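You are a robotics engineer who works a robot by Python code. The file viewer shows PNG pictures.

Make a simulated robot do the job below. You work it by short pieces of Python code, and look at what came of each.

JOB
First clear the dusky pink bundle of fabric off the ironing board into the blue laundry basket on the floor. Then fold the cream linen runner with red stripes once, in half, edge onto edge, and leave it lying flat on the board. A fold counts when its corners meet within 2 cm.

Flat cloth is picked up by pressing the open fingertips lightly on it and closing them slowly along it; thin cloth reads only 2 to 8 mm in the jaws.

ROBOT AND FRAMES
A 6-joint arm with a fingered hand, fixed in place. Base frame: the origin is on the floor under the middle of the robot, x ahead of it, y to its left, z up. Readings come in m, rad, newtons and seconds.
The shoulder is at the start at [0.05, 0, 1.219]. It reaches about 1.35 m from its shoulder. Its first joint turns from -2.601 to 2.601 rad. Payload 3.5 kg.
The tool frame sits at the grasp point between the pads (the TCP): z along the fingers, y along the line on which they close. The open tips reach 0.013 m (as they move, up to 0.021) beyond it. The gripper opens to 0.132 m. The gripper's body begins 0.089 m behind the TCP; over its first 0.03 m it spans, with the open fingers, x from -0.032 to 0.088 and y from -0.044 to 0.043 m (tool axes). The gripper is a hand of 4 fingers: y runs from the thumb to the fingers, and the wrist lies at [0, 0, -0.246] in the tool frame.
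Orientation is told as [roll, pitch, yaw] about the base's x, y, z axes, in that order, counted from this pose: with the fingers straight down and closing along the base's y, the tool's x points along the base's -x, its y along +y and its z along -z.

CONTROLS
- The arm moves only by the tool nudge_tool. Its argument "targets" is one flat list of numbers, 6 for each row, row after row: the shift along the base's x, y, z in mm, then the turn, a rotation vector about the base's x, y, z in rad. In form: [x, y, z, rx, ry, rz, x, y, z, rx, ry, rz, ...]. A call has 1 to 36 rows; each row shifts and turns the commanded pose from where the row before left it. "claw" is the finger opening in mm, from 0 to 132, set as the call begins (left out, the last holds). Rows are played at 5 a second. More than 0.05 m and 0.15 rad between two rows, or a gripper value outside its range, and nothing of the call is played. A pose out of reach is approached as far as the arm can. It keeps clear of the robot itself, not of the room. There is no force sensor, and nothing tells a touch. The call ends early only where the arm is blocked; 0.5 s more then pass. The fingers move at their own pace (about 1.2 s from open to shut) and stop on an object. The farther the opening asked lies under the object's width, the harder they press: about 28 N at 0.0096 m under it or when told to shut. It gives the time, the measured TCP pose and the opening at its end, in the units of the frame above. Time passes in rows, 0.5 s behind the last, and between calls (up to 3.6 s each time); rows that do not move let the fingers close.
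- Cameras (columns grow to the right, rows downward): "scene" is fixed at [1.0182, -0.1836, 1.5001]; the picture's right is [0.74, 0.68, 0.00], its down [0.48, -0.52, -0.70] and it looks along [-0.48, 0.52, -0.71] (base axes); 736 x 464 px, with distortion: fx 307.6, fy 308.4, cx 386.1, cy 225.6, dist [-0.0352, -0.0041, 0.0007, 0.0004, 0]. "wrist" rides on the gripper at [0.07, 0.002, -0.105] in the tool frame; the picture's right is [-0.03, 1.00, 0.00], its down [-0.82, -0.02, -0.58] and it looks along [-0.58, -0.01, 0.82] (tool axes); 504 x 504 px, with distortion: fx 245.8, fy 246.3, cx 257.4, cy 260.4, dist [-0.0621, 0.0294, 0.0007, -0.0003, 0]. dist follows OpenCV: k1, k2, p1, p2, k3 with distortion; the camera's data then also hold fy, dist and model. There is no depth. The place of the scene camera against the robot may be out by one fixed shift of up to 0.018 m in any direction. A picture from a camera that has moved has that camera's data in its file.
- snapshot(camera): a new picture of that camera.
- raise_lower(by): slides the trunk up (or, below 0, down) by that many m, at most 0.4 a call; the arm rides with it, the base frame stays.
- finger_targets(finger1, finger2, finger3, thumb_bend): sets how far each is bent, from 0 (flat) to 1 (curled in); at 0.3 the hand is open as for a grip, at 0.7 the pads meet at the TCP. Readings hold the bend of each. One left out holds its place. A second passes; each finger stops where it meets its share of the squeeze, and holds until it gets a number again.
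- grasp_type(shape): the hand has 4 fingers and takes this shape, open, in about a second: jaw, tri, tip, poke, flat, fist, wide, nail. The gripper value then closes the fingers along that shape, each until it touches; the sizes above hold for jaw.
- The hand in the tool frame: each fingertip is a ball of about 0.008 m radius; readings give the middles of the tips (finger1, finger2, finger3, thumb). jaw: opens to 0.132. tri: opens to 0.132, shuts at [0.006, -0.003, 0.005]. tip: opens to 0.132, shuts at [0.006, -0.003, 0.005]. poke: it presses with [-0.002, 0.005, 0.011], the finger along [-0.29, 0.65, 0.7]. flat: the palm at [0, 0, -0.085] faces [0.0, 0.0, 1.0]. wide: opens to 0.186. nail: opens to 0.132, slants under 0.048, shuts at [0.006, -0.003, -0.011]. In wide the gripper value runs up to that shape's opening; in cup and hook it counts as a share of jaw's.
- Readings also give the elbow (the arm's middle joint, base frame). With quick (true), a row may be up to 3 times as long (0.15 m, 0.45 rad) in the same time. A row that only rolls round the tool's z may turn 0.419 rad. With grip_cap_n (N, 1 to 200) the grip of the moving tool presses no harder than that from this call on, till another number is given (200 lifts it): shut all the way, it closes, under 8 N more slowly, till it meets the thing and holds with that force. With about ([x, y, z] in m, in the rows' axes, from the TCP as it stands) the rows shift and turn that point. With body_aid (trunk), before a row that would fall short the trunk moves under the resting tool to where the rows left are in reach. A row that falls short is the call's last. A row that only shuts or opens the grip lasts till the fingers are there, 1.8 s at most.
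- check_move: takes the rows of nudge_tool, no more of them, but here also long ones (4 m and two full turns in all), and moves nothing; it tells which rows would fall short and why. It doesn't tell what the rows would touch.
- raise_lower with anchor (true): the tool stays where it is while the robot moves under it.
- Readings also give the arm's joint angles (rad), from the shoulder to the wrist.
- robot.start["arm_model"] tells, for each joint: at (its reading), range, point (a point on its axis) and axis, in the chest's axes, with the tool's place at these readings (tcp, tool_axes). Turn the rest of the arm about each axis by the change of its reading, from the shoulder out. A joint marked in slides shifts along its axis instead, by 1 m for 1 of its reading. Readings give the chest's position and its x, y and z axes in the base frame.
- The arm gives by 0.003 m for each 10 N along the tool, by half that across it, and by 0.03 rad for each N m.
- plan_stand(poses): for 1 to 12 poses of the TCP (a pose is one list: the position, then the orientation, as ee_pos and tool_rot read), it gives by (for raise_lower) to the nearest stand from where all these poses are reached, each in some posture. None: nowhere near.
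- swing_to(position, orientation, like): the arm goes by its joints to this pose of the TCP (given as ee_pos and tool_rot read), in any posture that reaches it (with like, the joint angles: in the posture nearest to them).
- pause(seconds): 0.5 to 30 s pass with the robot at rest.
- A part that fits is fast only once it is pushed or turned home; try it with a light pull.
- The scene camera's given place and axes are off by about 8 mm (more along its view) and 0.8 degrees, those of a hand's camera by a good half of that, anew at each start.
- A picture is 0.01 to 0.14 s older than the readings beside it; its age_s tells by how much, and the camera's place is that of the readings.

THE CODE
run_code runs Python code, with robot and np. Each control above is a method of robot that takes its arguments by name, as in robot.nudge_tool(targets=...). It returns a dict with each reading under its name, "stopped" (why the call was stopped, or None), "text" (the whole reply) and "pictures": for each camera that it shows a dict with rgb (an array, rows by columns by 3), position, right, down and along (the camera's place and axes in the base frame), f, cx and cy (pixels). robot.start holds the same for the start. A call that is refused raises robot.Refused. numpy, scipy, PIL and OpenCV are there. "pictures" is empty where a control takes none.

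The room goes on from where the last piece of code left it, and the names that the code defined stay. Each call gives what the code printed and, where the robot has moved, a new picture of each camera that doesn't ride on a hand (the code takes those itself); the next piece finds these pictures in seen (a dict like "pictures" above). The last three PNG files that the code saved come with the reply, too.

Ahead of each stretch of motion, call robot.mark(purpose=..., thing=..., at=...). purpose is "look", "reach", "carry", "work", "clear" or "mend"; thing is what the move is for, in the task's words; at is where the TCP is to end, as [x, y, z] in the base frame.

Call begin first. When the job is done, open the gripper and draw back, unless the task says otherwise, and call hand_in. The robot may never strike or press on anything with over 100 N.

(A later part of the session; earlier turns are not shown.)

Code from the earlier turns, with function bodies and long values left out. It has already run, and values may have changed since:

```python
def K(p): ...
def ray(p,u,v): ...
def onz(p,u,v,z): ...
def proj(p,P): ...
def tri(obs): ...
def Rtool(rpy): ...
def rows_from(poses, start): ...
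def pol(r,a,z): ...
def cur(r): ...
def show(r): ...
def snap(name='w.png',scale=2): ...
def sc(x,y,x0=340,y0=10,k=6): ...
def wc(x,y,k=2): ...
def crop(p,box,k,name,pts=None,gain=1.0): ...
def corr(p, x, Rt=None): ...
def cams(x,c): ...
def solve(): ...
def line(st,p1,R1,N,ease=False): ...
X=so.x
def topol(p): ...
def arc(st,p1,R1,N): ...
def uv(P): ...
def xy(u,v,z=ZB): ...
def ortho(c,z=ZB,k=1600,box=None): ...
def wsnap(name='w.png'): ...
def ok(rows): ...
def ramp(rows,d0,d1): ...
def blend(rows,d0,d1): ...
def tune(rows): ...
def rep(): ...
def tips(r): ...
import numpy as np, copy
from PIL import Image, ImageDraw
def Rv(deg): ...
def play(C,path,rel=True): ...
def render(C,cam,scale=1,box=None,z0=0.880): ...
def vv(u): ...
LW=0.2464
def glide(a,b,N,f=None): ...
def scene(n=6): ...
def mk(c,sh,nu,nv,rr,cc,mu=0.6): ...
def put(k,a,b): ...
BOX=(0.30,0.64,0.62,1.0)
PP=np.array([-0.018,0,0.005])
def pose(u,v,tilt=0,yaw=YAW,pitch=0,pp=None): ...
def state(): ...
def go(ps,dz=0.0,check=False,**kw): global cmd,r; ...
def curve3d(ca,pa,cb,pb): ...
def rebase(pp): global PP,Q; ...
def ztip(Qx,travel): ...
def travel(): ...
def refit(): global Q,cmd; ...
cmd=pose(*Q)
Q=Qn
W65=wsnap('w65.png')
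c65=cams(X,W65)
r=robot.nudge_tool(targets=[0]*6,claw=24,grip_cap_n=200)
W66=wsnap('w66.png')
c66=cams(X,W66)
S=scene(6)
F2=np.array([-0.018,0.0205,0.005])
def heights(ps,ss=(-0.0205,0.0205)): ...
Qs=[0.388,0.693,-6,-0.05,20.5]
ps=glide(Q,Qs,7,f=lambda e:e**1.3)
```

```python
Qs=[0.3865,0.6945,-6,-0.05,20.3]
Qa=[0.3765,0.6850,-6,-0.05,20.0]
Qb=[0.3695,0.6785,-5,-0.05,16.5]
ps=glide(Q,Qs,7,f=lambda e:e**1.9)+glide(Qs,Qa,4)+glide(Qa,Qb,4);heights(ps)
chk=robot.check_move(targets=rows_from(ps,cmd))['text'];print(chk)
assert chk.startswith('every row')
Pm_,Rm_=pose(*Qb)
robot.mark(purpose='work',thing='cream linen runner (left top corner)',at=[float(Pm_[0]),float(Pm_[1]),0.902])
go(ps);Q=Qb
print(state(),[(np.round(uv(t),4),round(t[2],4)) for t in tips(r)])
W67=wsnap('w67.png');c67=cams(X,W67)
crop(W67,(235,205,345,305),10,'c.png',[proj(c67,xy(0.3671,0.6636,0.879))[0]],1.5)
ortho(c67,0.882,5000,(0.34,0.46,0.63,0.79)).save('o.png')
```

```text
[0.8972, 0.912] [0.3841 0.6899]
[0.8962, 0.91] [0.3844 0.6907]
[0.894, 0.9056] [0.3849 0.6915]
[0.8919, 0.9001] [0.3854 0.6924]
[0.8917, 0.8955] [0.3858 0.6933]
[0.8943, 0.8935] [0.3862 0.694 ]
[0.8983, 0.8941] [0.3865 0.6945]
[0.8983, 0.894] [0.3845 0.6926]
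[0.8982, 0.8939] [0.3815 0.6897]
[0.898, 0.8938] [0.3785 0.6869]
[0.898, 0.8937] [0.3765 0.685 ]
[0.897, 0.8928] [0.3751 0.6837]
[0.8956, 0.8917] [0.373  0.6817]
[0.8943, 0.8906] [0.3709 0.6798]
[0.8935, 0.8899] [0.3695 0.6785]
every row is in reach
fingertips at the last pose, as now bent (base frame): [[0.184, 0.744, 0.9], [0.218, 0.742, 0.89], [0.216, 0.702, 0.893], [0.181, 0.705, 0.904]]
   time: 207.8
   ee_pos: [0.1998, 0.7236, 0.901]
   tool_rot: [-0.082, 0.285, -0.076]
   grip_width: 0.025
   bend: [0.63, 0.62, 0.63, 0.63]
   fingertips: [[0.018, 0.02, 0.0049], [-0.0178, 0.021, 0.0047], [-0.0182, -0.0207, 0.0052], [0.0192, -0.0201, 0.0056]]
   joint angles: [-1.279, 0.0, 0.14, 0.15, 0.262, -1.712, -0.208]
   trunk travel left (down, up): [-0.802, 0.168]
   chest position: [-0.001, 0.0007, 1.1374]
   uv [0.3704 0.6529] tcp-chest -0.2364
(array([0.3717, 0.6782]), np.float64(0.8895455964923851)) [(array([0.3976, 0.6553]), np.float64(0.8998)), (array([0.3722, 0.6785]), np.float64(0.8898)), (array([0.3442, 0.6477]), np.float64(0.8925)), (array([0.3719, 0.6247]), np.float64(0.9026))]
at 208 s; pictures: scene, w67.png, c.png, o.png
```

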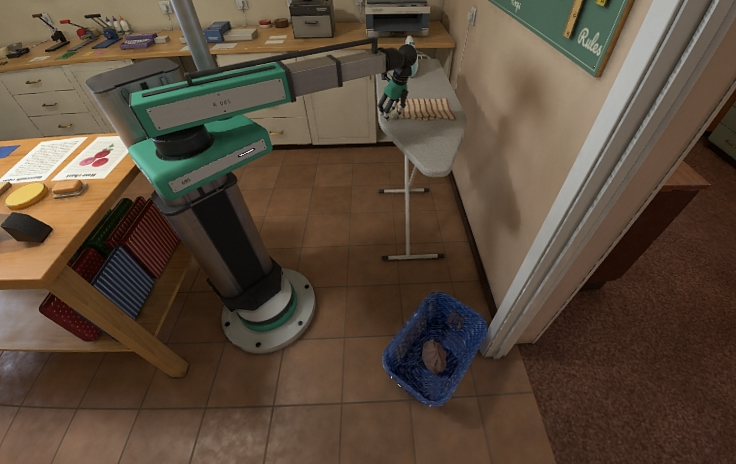

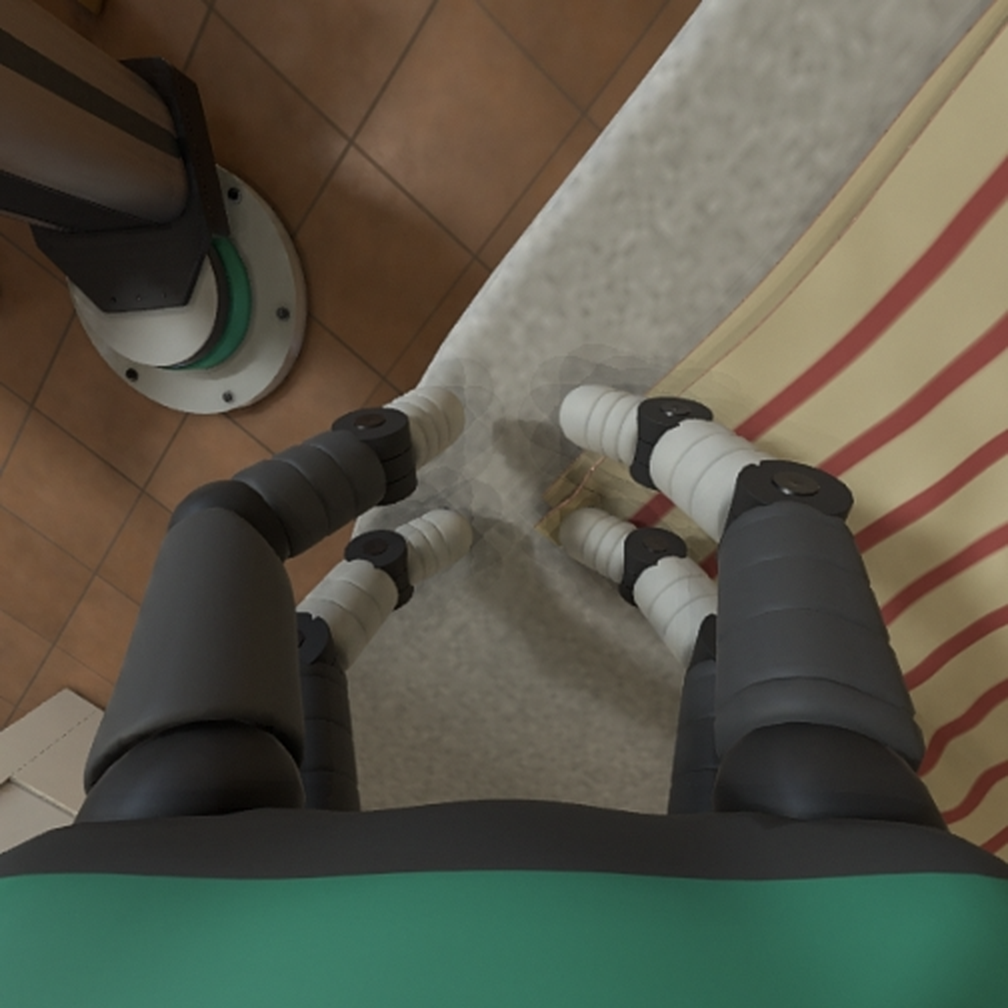

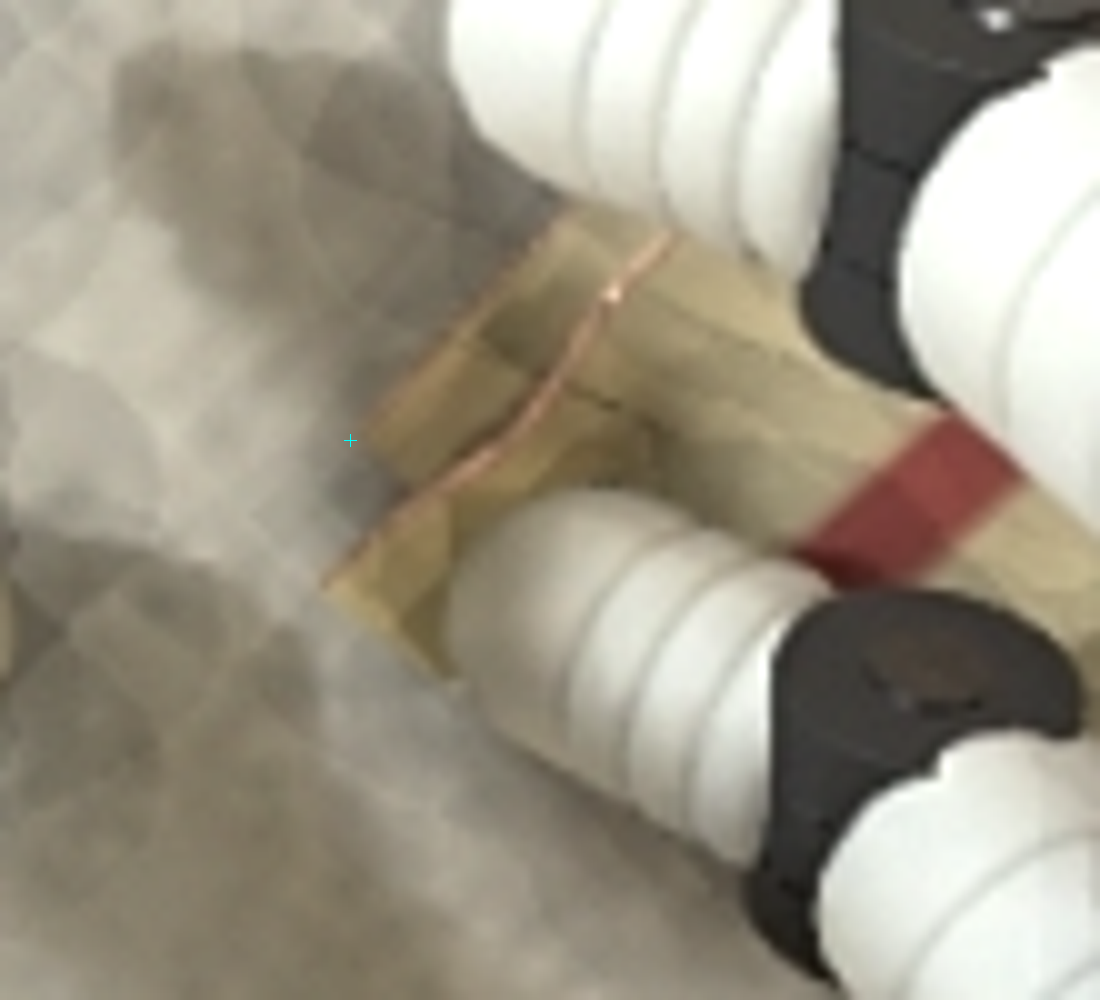

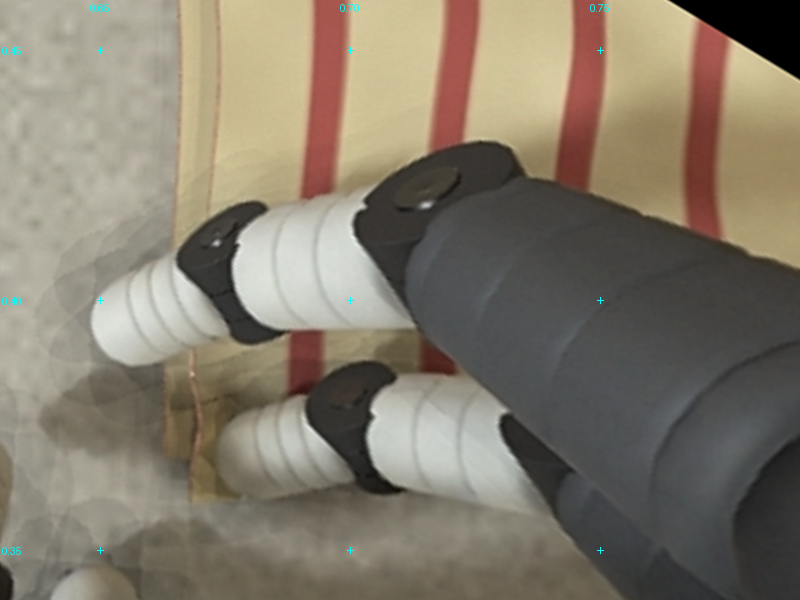

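```python
robot.mark(purpose='clear',thing='cream linen runner (left top corner)',at=[float(r['ee_pos'][0]),float(r['ee_pos'][1]),float(r['ee_pos'][2])+0.035])
r=robot.raise_lower(by=0.035);rep()
W68=wsnap('w68.png');c68=cams(X,W68)
crop(W68,(225,185,335,285),10,'c.png',[proj(c68,xy(0.3671,0.6636,0.879))[0]],1.5)
Sb=scene();crop(Sb,(384,78,460,136),15,'a.png',None,1.3)
```

```text
time: 208.6
   ee_pos: [0.2013, 0.7222, 0.9373]
   tool_rot: [-0.086, 0.287, -0.081]
   grip_width: 0.0245
   bend: [0.63, 0.63, 0.63, 0.63]
   fingertips: [[0.018, 0.02, 0.0049], [-0.0178, 0.0197, 0.0051], [-0.0182, -0.0207, 0.0052], [0.0192, -0.0201, 0.0056]]
   joint angles: [-1.279, 0.0, 0.14, 0.15, 0.262, -1.716, -0.206]
   trunk travel left (down, up): [-0.837, 0.133]
   chest position: [0.0006, 0.0, 1.1723]
   uv [0.3683 0.653 ] tcp-chest -0.235
at 209 s; pictures: scene, w68.png, c.png, a.png
```

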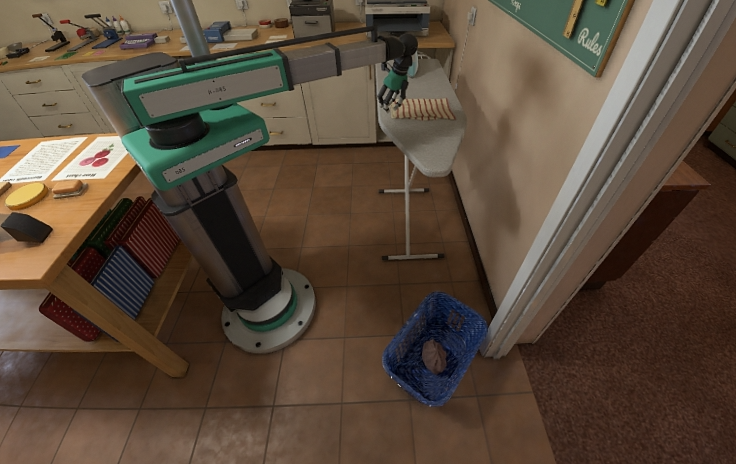

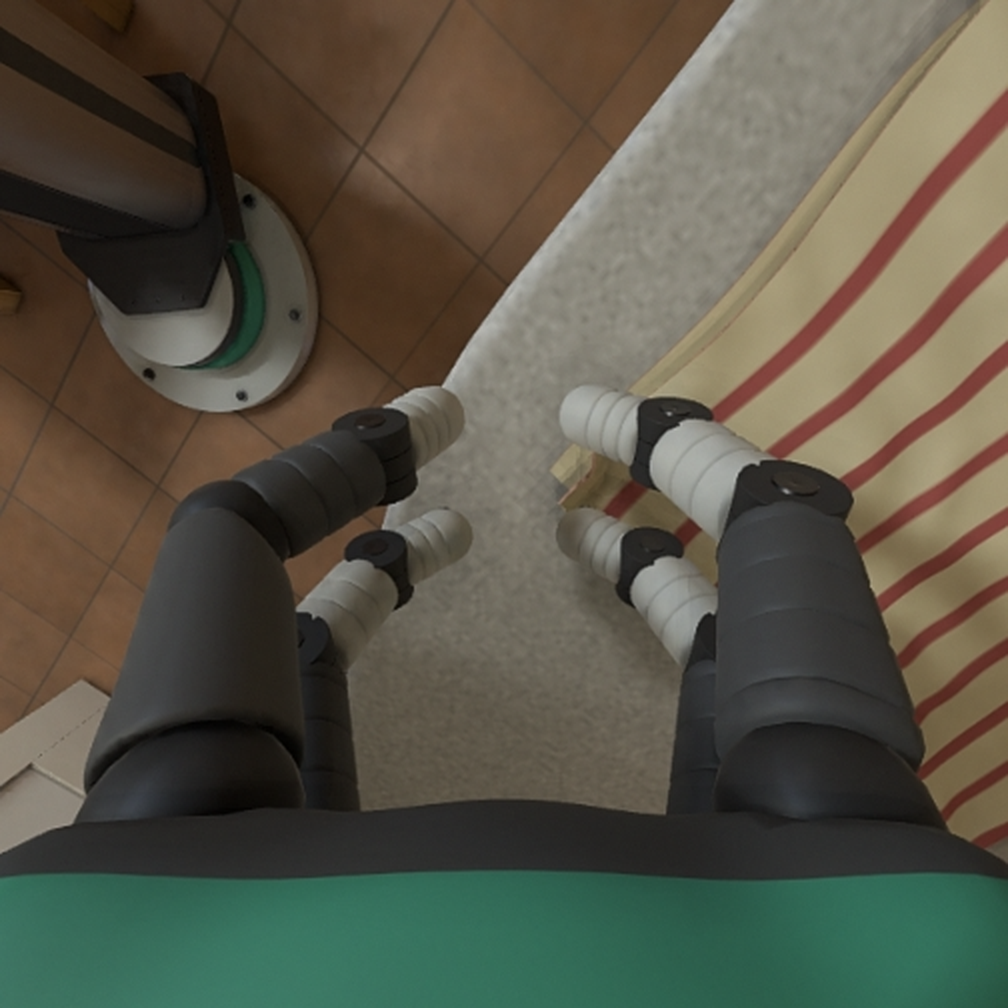

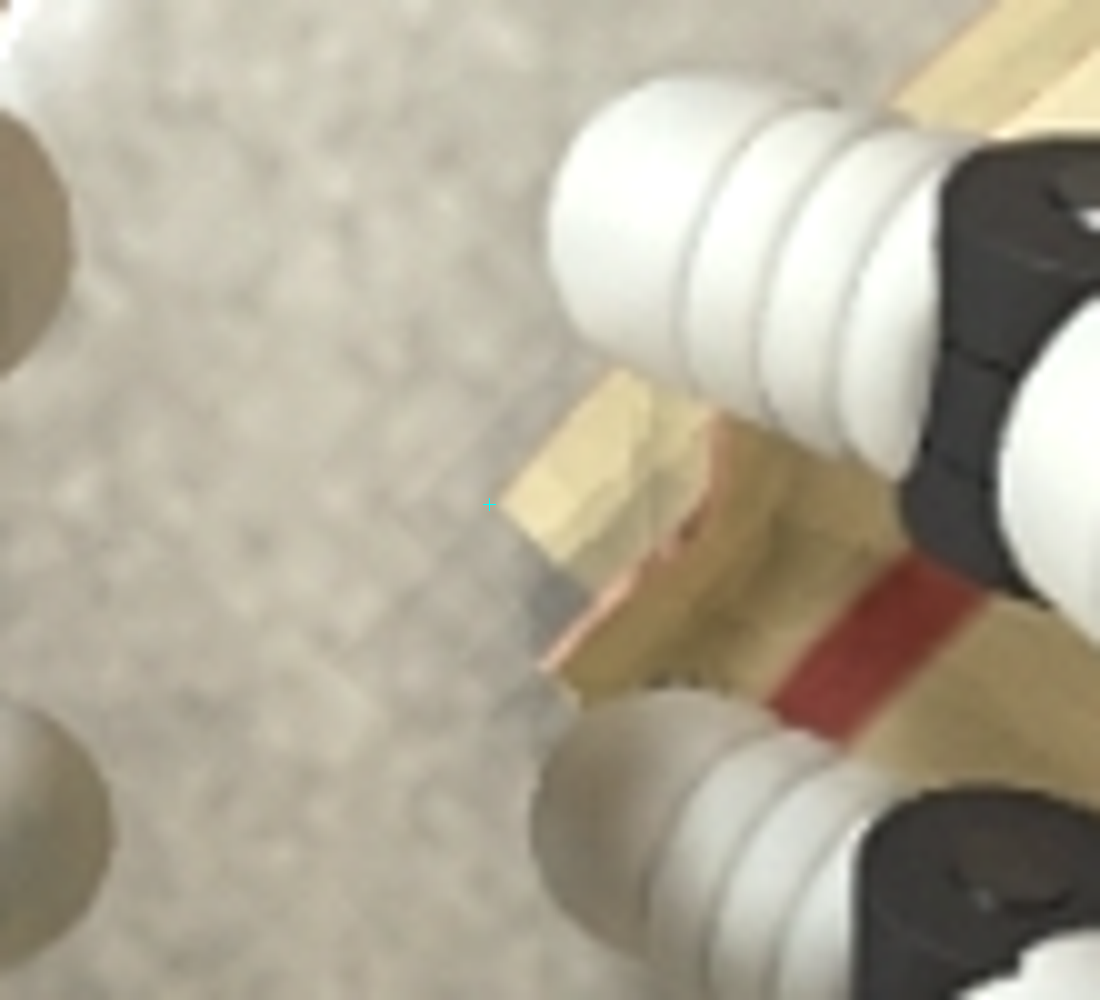

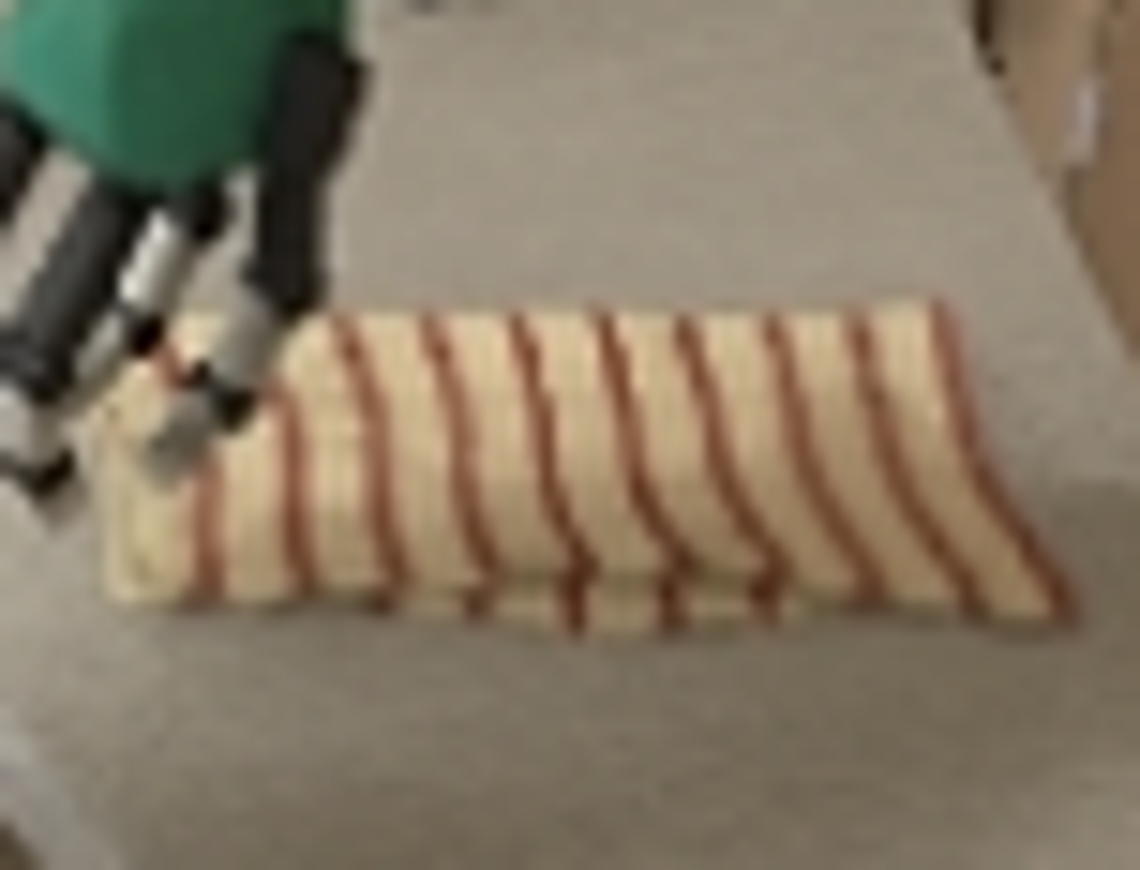

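```python
NL=onz(c68,*sc(497,508,225,185,10),0.879);print('NL',uv(NL))
for z in (0.882,0.886,0.890,0.894):
    F=onz(c68,*sc(542,668,225,185,10),z);print(z,np.round(uv(F),4),round(np.linalg.norm(F-NL),4))
print(uv(c68['position']),c68['position'][2])
# right corner from the scene camera, against its earlier place
crop(Sb,(440,106,462,126),50,'a.png',[proj(Sb,xy(0.362,0.931,0.879))[0],proj(Sb,xy(0.352,0.931,0.881))[0],proj(Sb,xy(0.342,0.931,0.881))[0],proj(Sb,xy(0.342,0.941,0.881))[0]],1.4)
ortho(Sb,0.881,2400,BOX).save('o.png')
```

```text
NL [0.3673 0.6642]
0.882 [0.361  0.6747] 0.0126
0.886 [0.3619 0.6739] 0.0131
0.89 [0.3628 0.6731] 0.0148
0.894 [0.3637 0.6722] 0.0174
[0.402  0.6379] 1.061509898815262
at 209 s; pictures: a.png, o.png
```

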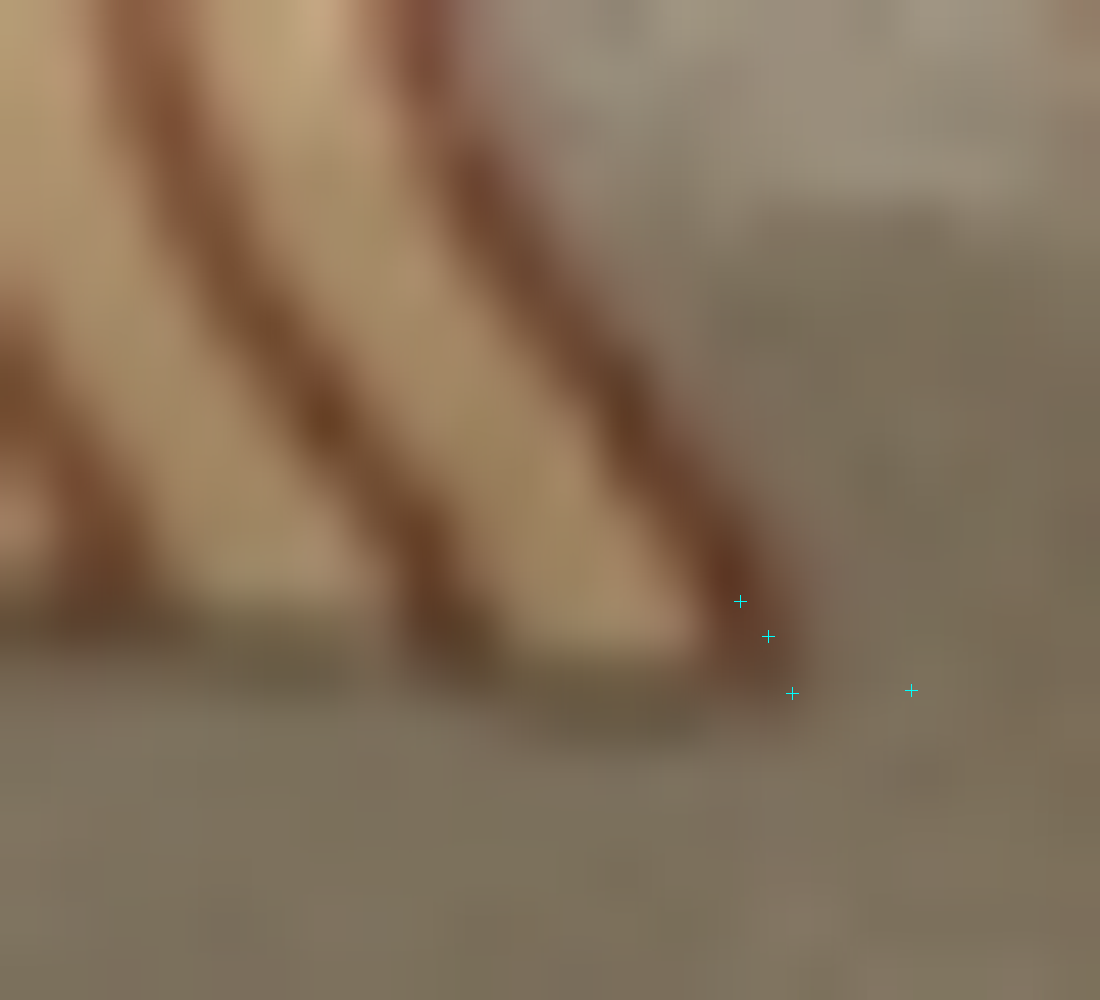

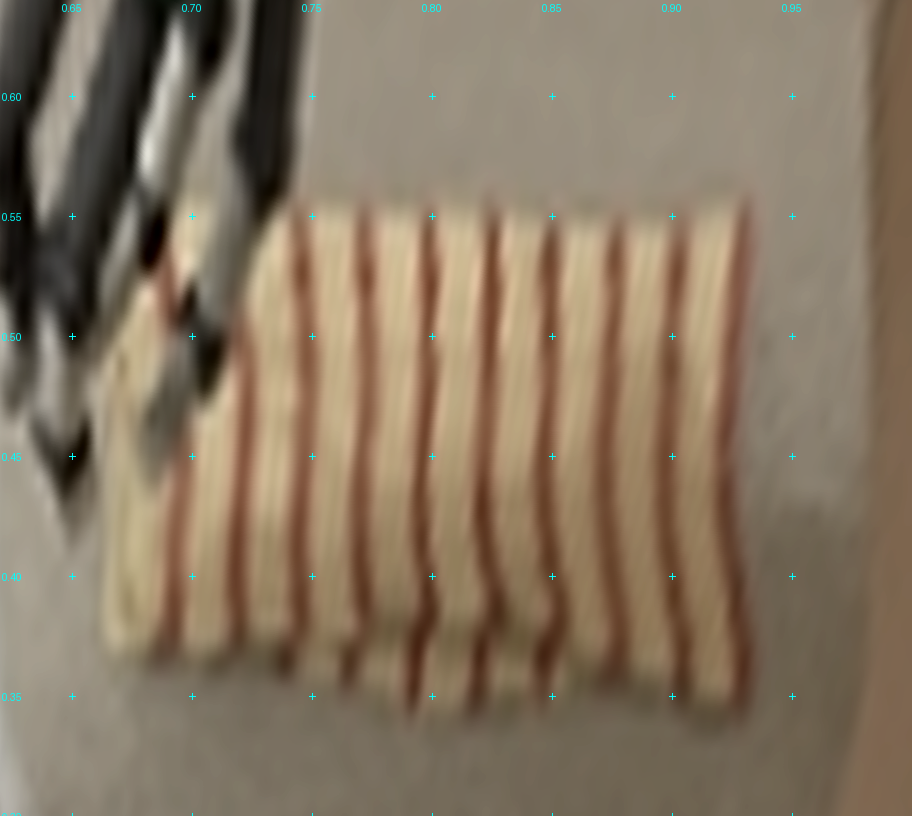

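```python
Qv=[0.388,0.703,-14,0.1,17]
Pm_,Rm_=pose(*Qv)
robot.mark(purpose='reach',thing='cream linen runner (top layer)',at=[float(Pm_[0]),float(Pm_[1]),0.945])
go(glide(Q,Qv,4),claw=44);Q=Qv
W69=wsnap('w69.png');c69=cams(X,W69)
crop(W69,(205,185,315,285),10,'c.png',[proj(c69,xy(0.3671,0.6636,0.879))[0]],1.5)
```

```text
time: 210.0
   ee_pos: [0.2089, 0.7506, 0.9419]
   tool_rot: [-0.25, 0.289, 0.026]
   grip_width: 0.0442
   bend: [0.57, 0.57, 0.57, 0.57]
   fingertips: [[0.0179, 0.0305, 0.0049], [-0.018, 0.0293, 0.0051], [-0.0185, -0.0306, 0.0048], [0.0184, -0.0306, 0.0055]]
   joint angles: [-1.302, 0.0, 0.176, 0.187, 0.204, -1.892, -0.297]
   trunk travel left (down, up): [-0.837, 0.133]
   chest position: [-0.0003, -0.0002, 1.1719]
   uv [0.383  0.6785] tcp-chest -0.23
at 210 s; pictures: scene, w69.png, c.png
```

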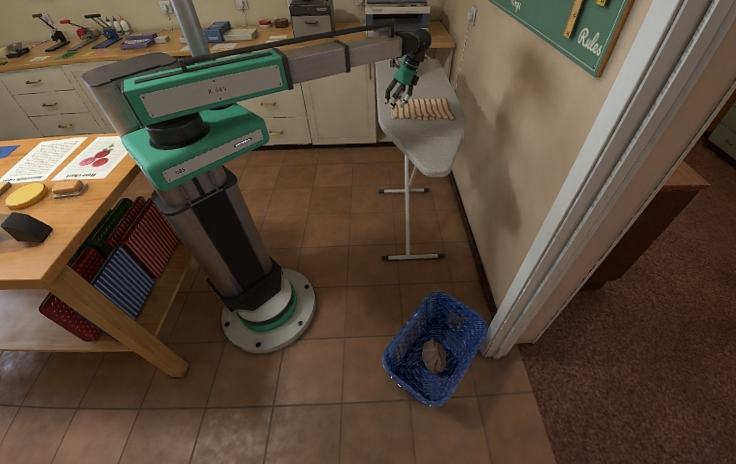

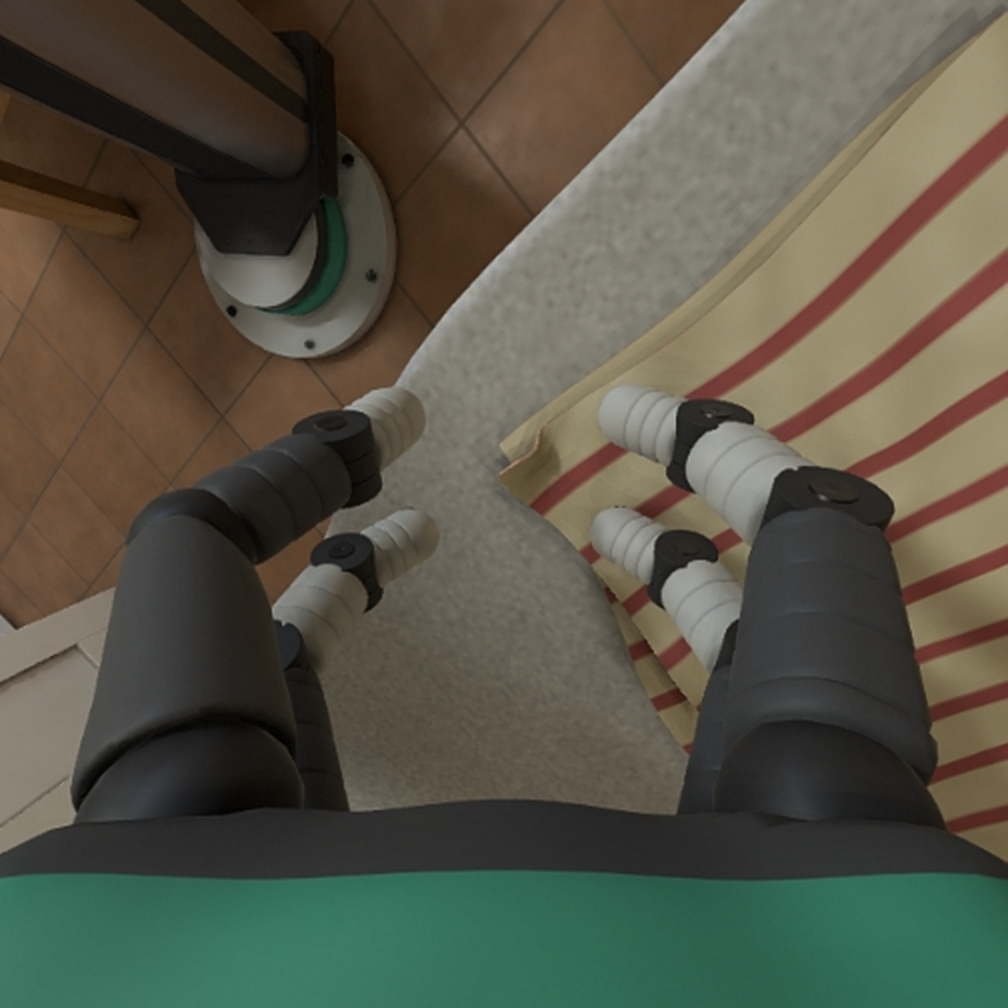

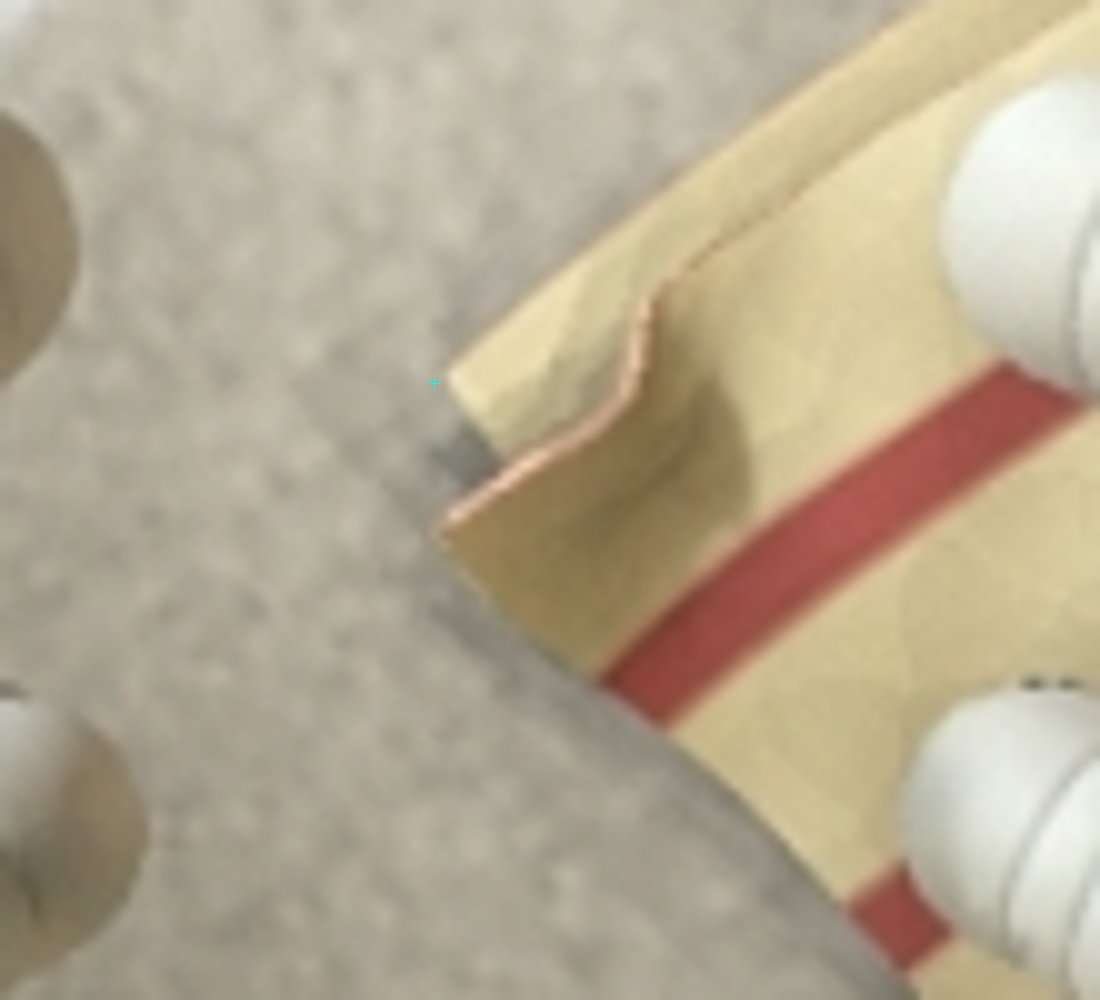

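```python
NLp,res=tri([(c68,*sc(497,508,225,185,10)),(c69,*sc(445,375,205,185,10))]);print('NL',np.round(uv(NLp),4),round(NLp[2],4),res)
FLp,res=tri([(c68,*sc(540,668,225,185,10)),(c69,*sc(433,537,205,185,10))]);print('FL',np.round(uv(FLp),4),round(FLp[2],4),res)
print(np.linalg.norm(FLp-NLp),uv(FLp)-uv(NLp),FLp[2]-NLp[2])
Kp,res=tri([(c68,*sc(703,505,225,185,10)),(c69,*sc(622,405,205,185,10))]);print('kink',np.round(uv(Kp),4),round(Kp[2],4),res)
ortho(c69,0.881,4000,(0.33,0.52,0.63,0.88)).save('o.png')
```

```text
NL [0.3677 0.6639] 0.8787 [array([ 0.1, -0.7]), array([-0.1,  0.6])]
FL [0.3627 0.6729] 0.8895 [array([ 0. , -0.2]), array([-0. ,  0.2])]
0.014856686342338367 [-0.0049  0.009 ] 0.010709000829649207
kink [0.3789 0.6743] 0.8834 [array([ 0.1, -0.6]), array([-0.1,  0.5])]
at 210 s; pictures: o.png
```

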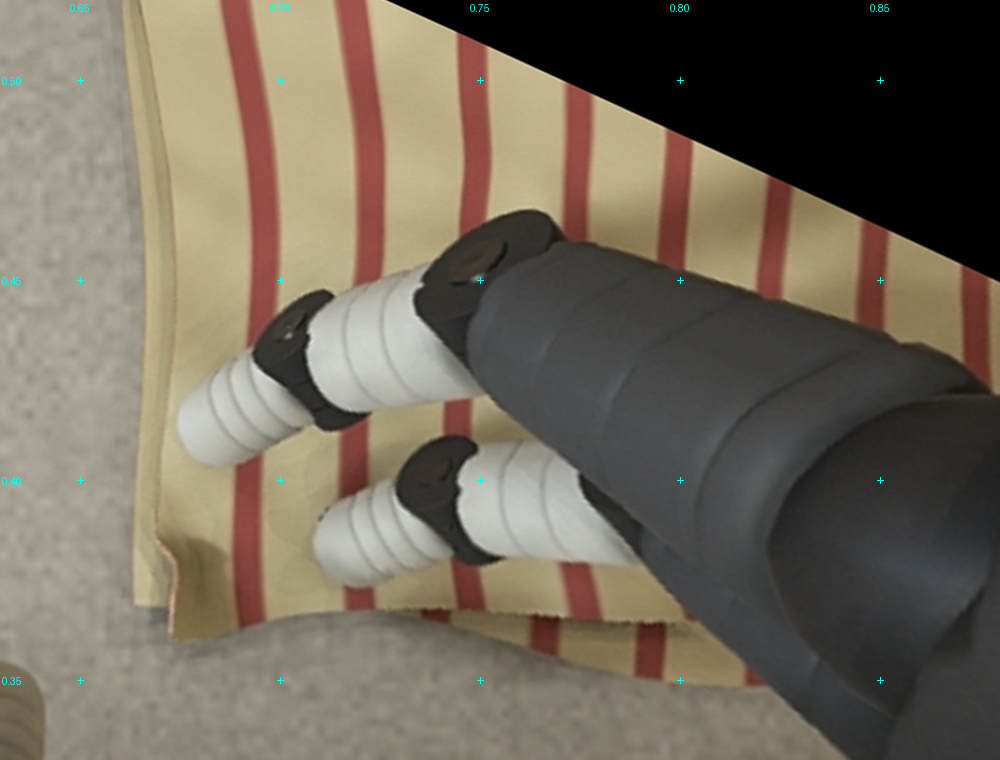

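```python
PM=np.array([-0.018,0,0.005]);rebase(PM)
Qh=[0.488,0.802,0,-0.85,27]
ps=glide(Q,Qh,10);heights(ps,(-0.078,0.078))
chk=robot.check_move(targets=rows_from(ps,cmd))['text'];print(chk)
Pm_,Rm_=pose(*Qh)
robot.mark(purpose='reach',thing='cream linen runner (top layer)',at=[float(Pm_[0]),float(Pm_[1]),0.90])
go(ps,check=not chk.startswith('every row'),claw=136);Q=Qh
print(state(),[(np.round(uv(t),4),round(t[2],4)) for t in tips(r)])
W70=wsnap('w70.png');c70=cams(X,W70)
ortho(c70,0.882,2400,BOX).save('o.png')
S70=scene(10);crop(S70,(384,78,460,136),15,'a.png',None,1.3)
```

```text
[0.9509, 0.9156] [0.38   0.6975]
[0.9491, 0.917] [0.3901 0.7073]
[0.9471, 0.9189] [0.4024 0.7192]
[0.9451, 0.9214] [0.416  0.7323]
[0.9434, 0.9243] [0.4303 0.7462]
[0.942, 0.9276] [0.4446 0.76  ]
[0.9409, 0.9311] [0.4582 0.7732]
[0.9403, 0.9345] [0.4704 0.785 ]
[0.9399, 0.9375] [0.4806 0.7948]
[0.9397, 0.9397] [0.488 0.802]
every row is in reach
fingertips at the last pose, as now bent (base frame): [[0.223, 0.957, 0.956], [0.244, 0.932, 0.939], [0.199, 0.893, 0.939], [0.177, 0.918, 0.956]]
   time: 212.4
   ee_pos: [0.2129, 0.9248, 0.9528]
   tool_rot: [-0.002, 0.467, -0.852]
   grip_width: 0.1334
   bend: [0.28, 0.28, 0.28, 0.26]
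   fingertips: [[0.0185, 0.0759, 0.0038], [-0.0187, 0.077, 0.0041], [-0.0179, -0.0757, 0.0045], [0.02, -0.0759, 0.0036]]
   joint angles: [-1.297, 0.0, 0.192, 0.202, 0.401, -1.323, 0.525]
   trunk travel left (down, up): [-0.837, 0.133]
   chest position: [-0.0002, 0.0, 1.1719]
   uv [0.5034 0.8045] tcp-chest -0.2191
(array([0.4896, 0.8035]), np.float64(0.9402316224267143)) [(array([0.5166, 0.8814]), np.float64(0.9576)), (array([0.4835, 0.8803]), np.float64(0.9406)), (array([0.4944, 0.728 ]), np.float64(0.9409)), (array([0.5278, 0.73  ]), np.float64(0.9587))]
at 212 s; pictures: scene, w70.png, o.png, a.png
```

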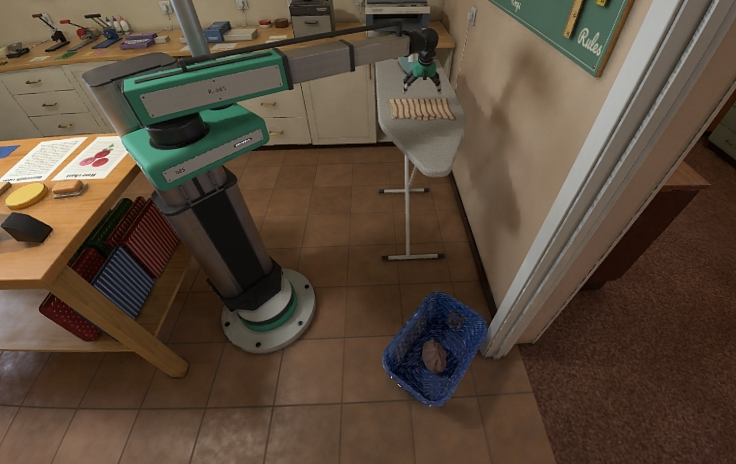

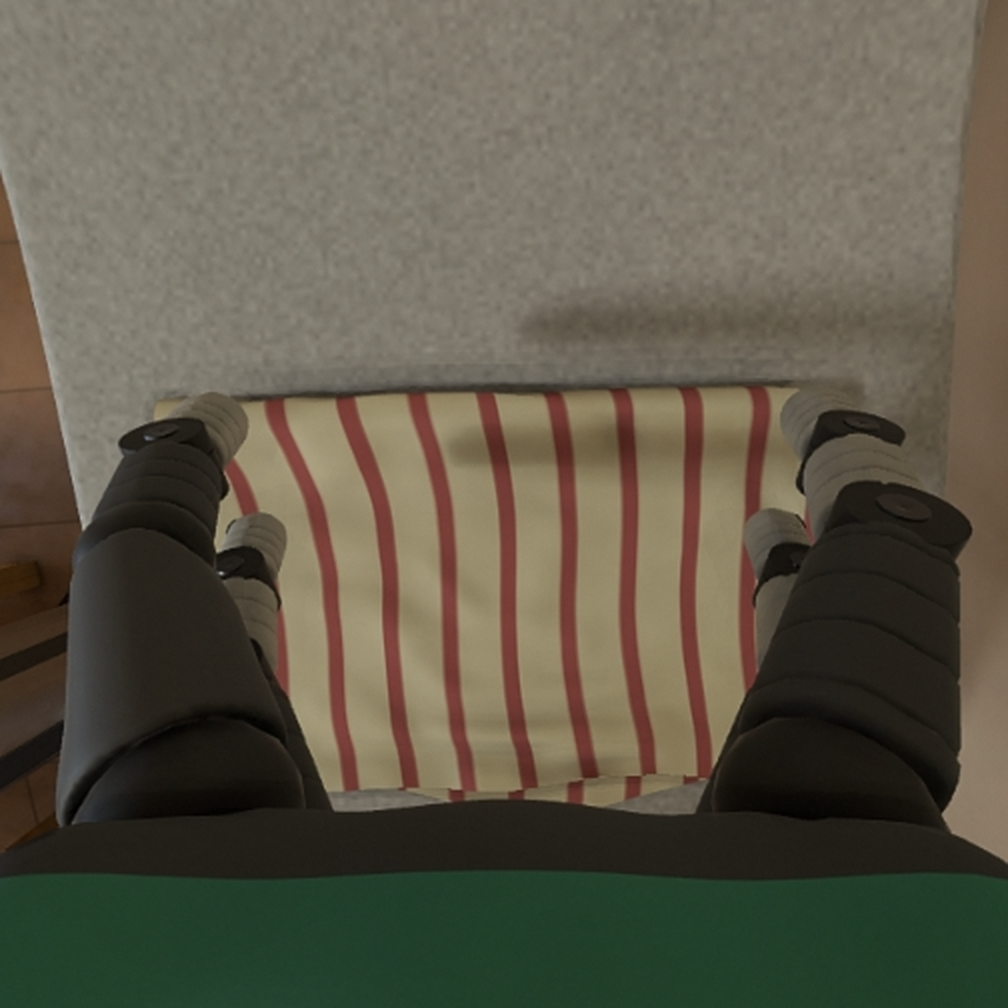

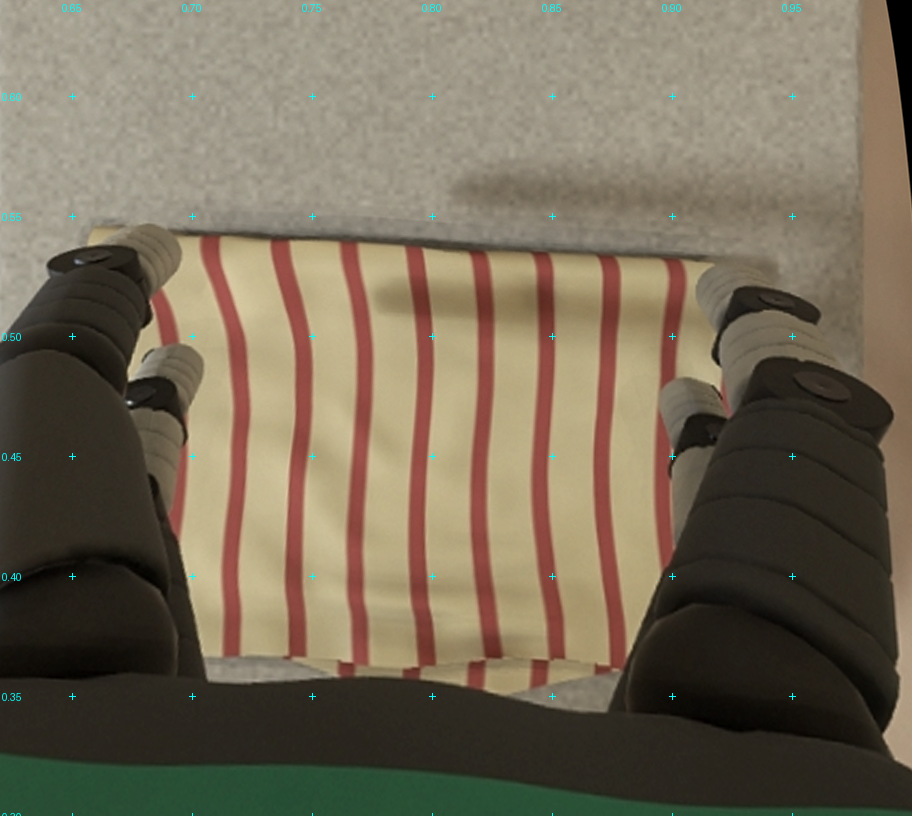

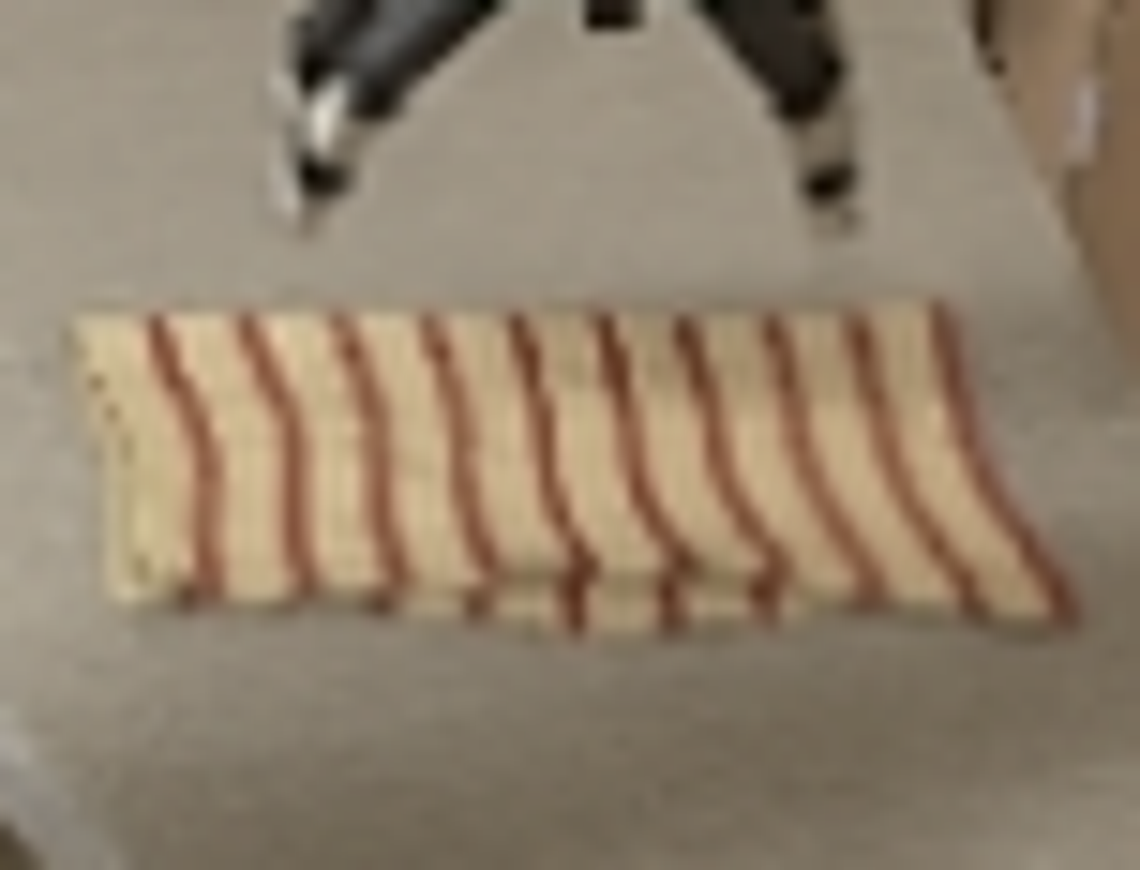

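```python
r=robot.raise_lower(by=float(round(0.8882-0.9404,4)));rep()
print([(np.round(uv(t),4),round(t[2],4)) for t in tips(r)])
W71=wsnap('w71.png');c71=cams(X,W71);S71=scene(10)
Q1=[Q[0]+0.008,Q[1]-0.004,0,Q[3]+0.013,27]
Pm_,Rm_=pose(*Q1)
robot.mark(purpose='work',thing='cream linen runner (top layer)',at=[float(Pm_[0]),float(Pm_[1]),0.90])
go(glide(Q,Q1,5));Q=Q1
print([(np.round(uv(t),4),round(t[2],4)) for t in tips(r)])
W72=wsnap('w72.png');c72=cams(X,W72);S72=scene(10)
a=Image.new('RGB',(1140,1080))
for i,s_ in enumerate((S71,S72)):
    crop(s_,(384,90,460,126),15,'t.png',None,1.3);a.paste(Image.open('t.png'),(0,540*i))
import os;os.remove('t.png');a.save('a.png')
```

```text
time: 213.6
   ee_pos: [0.2135, 0.9248, 0.9009]
   tool_rot: [-0.002, 0.467, -0.852]
   grip_width: 0.1333
   bend: [0.28, 0.28, 0.28, 0.26]
   fingertips: [[0.0185, 0.0759, 0.0038], [-0.0187, 0.077, 0.0041], [-0.0179, -0.0757, 0.0045], [0.02, -0.0759, 0.0036]]
   joint angles: [-1.297, 0.0, 0.192, 0.202, 0.403, -1.325, 0.524]
   trunk travel left (down, up): [-0.784, 0.186]
   chest position: [-0.0002, -0.0009, 1.1201]
   uv [0.503  0.8049] tcp-chest -0.2192
[(array([0.5162, 0.8818]), np.float64(0.9057)), (array([0.4831, 0.8807]), np.float64(0.8887)), (array([0.494 , 0.7284]), np.float64(0.889)), (array([0.5274, 0.7304]), np.float64(0.9068))]
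   time: 215.0
   ee_pos: [0.2044, 0.9265, 0.8991]
   tool_rot: [-0.001, 0.466, -0.841]
   grip_width: 0.1342
   bend: [0.28, 0.27, 0.29, 0.25]
   fingertips: [[0.0185, 0.0759, 0.0038], [-0.0183, 0.0767, 0.0039], [-0.0179, -0.0757, 0.0045], [0.02, -0.0759, 0.0036]]
   joint angles: [-1.306, 0.0, 0.192, 0.202, 0.4, -1.325, 0.524]
   trunk travel left (down, up): [-0.784, 0.186]
   chest position: [0.0, -0.0009, 1.1201]
   uv [0.5106 0.7997] tcp-chest -0.221
[(array([0.5246, 0.8765]), np.float64(0.9039)), (array([0.4918, 0.8754]), np.float64(0.8873)), (array([0.5008, 0.7233]), np.float64(0.8871)), (array([0.5342, 0.725 ]), np.float64(0.9049))]
at 216 s; pictures: scene, w71.png, w72.png, a.png
```

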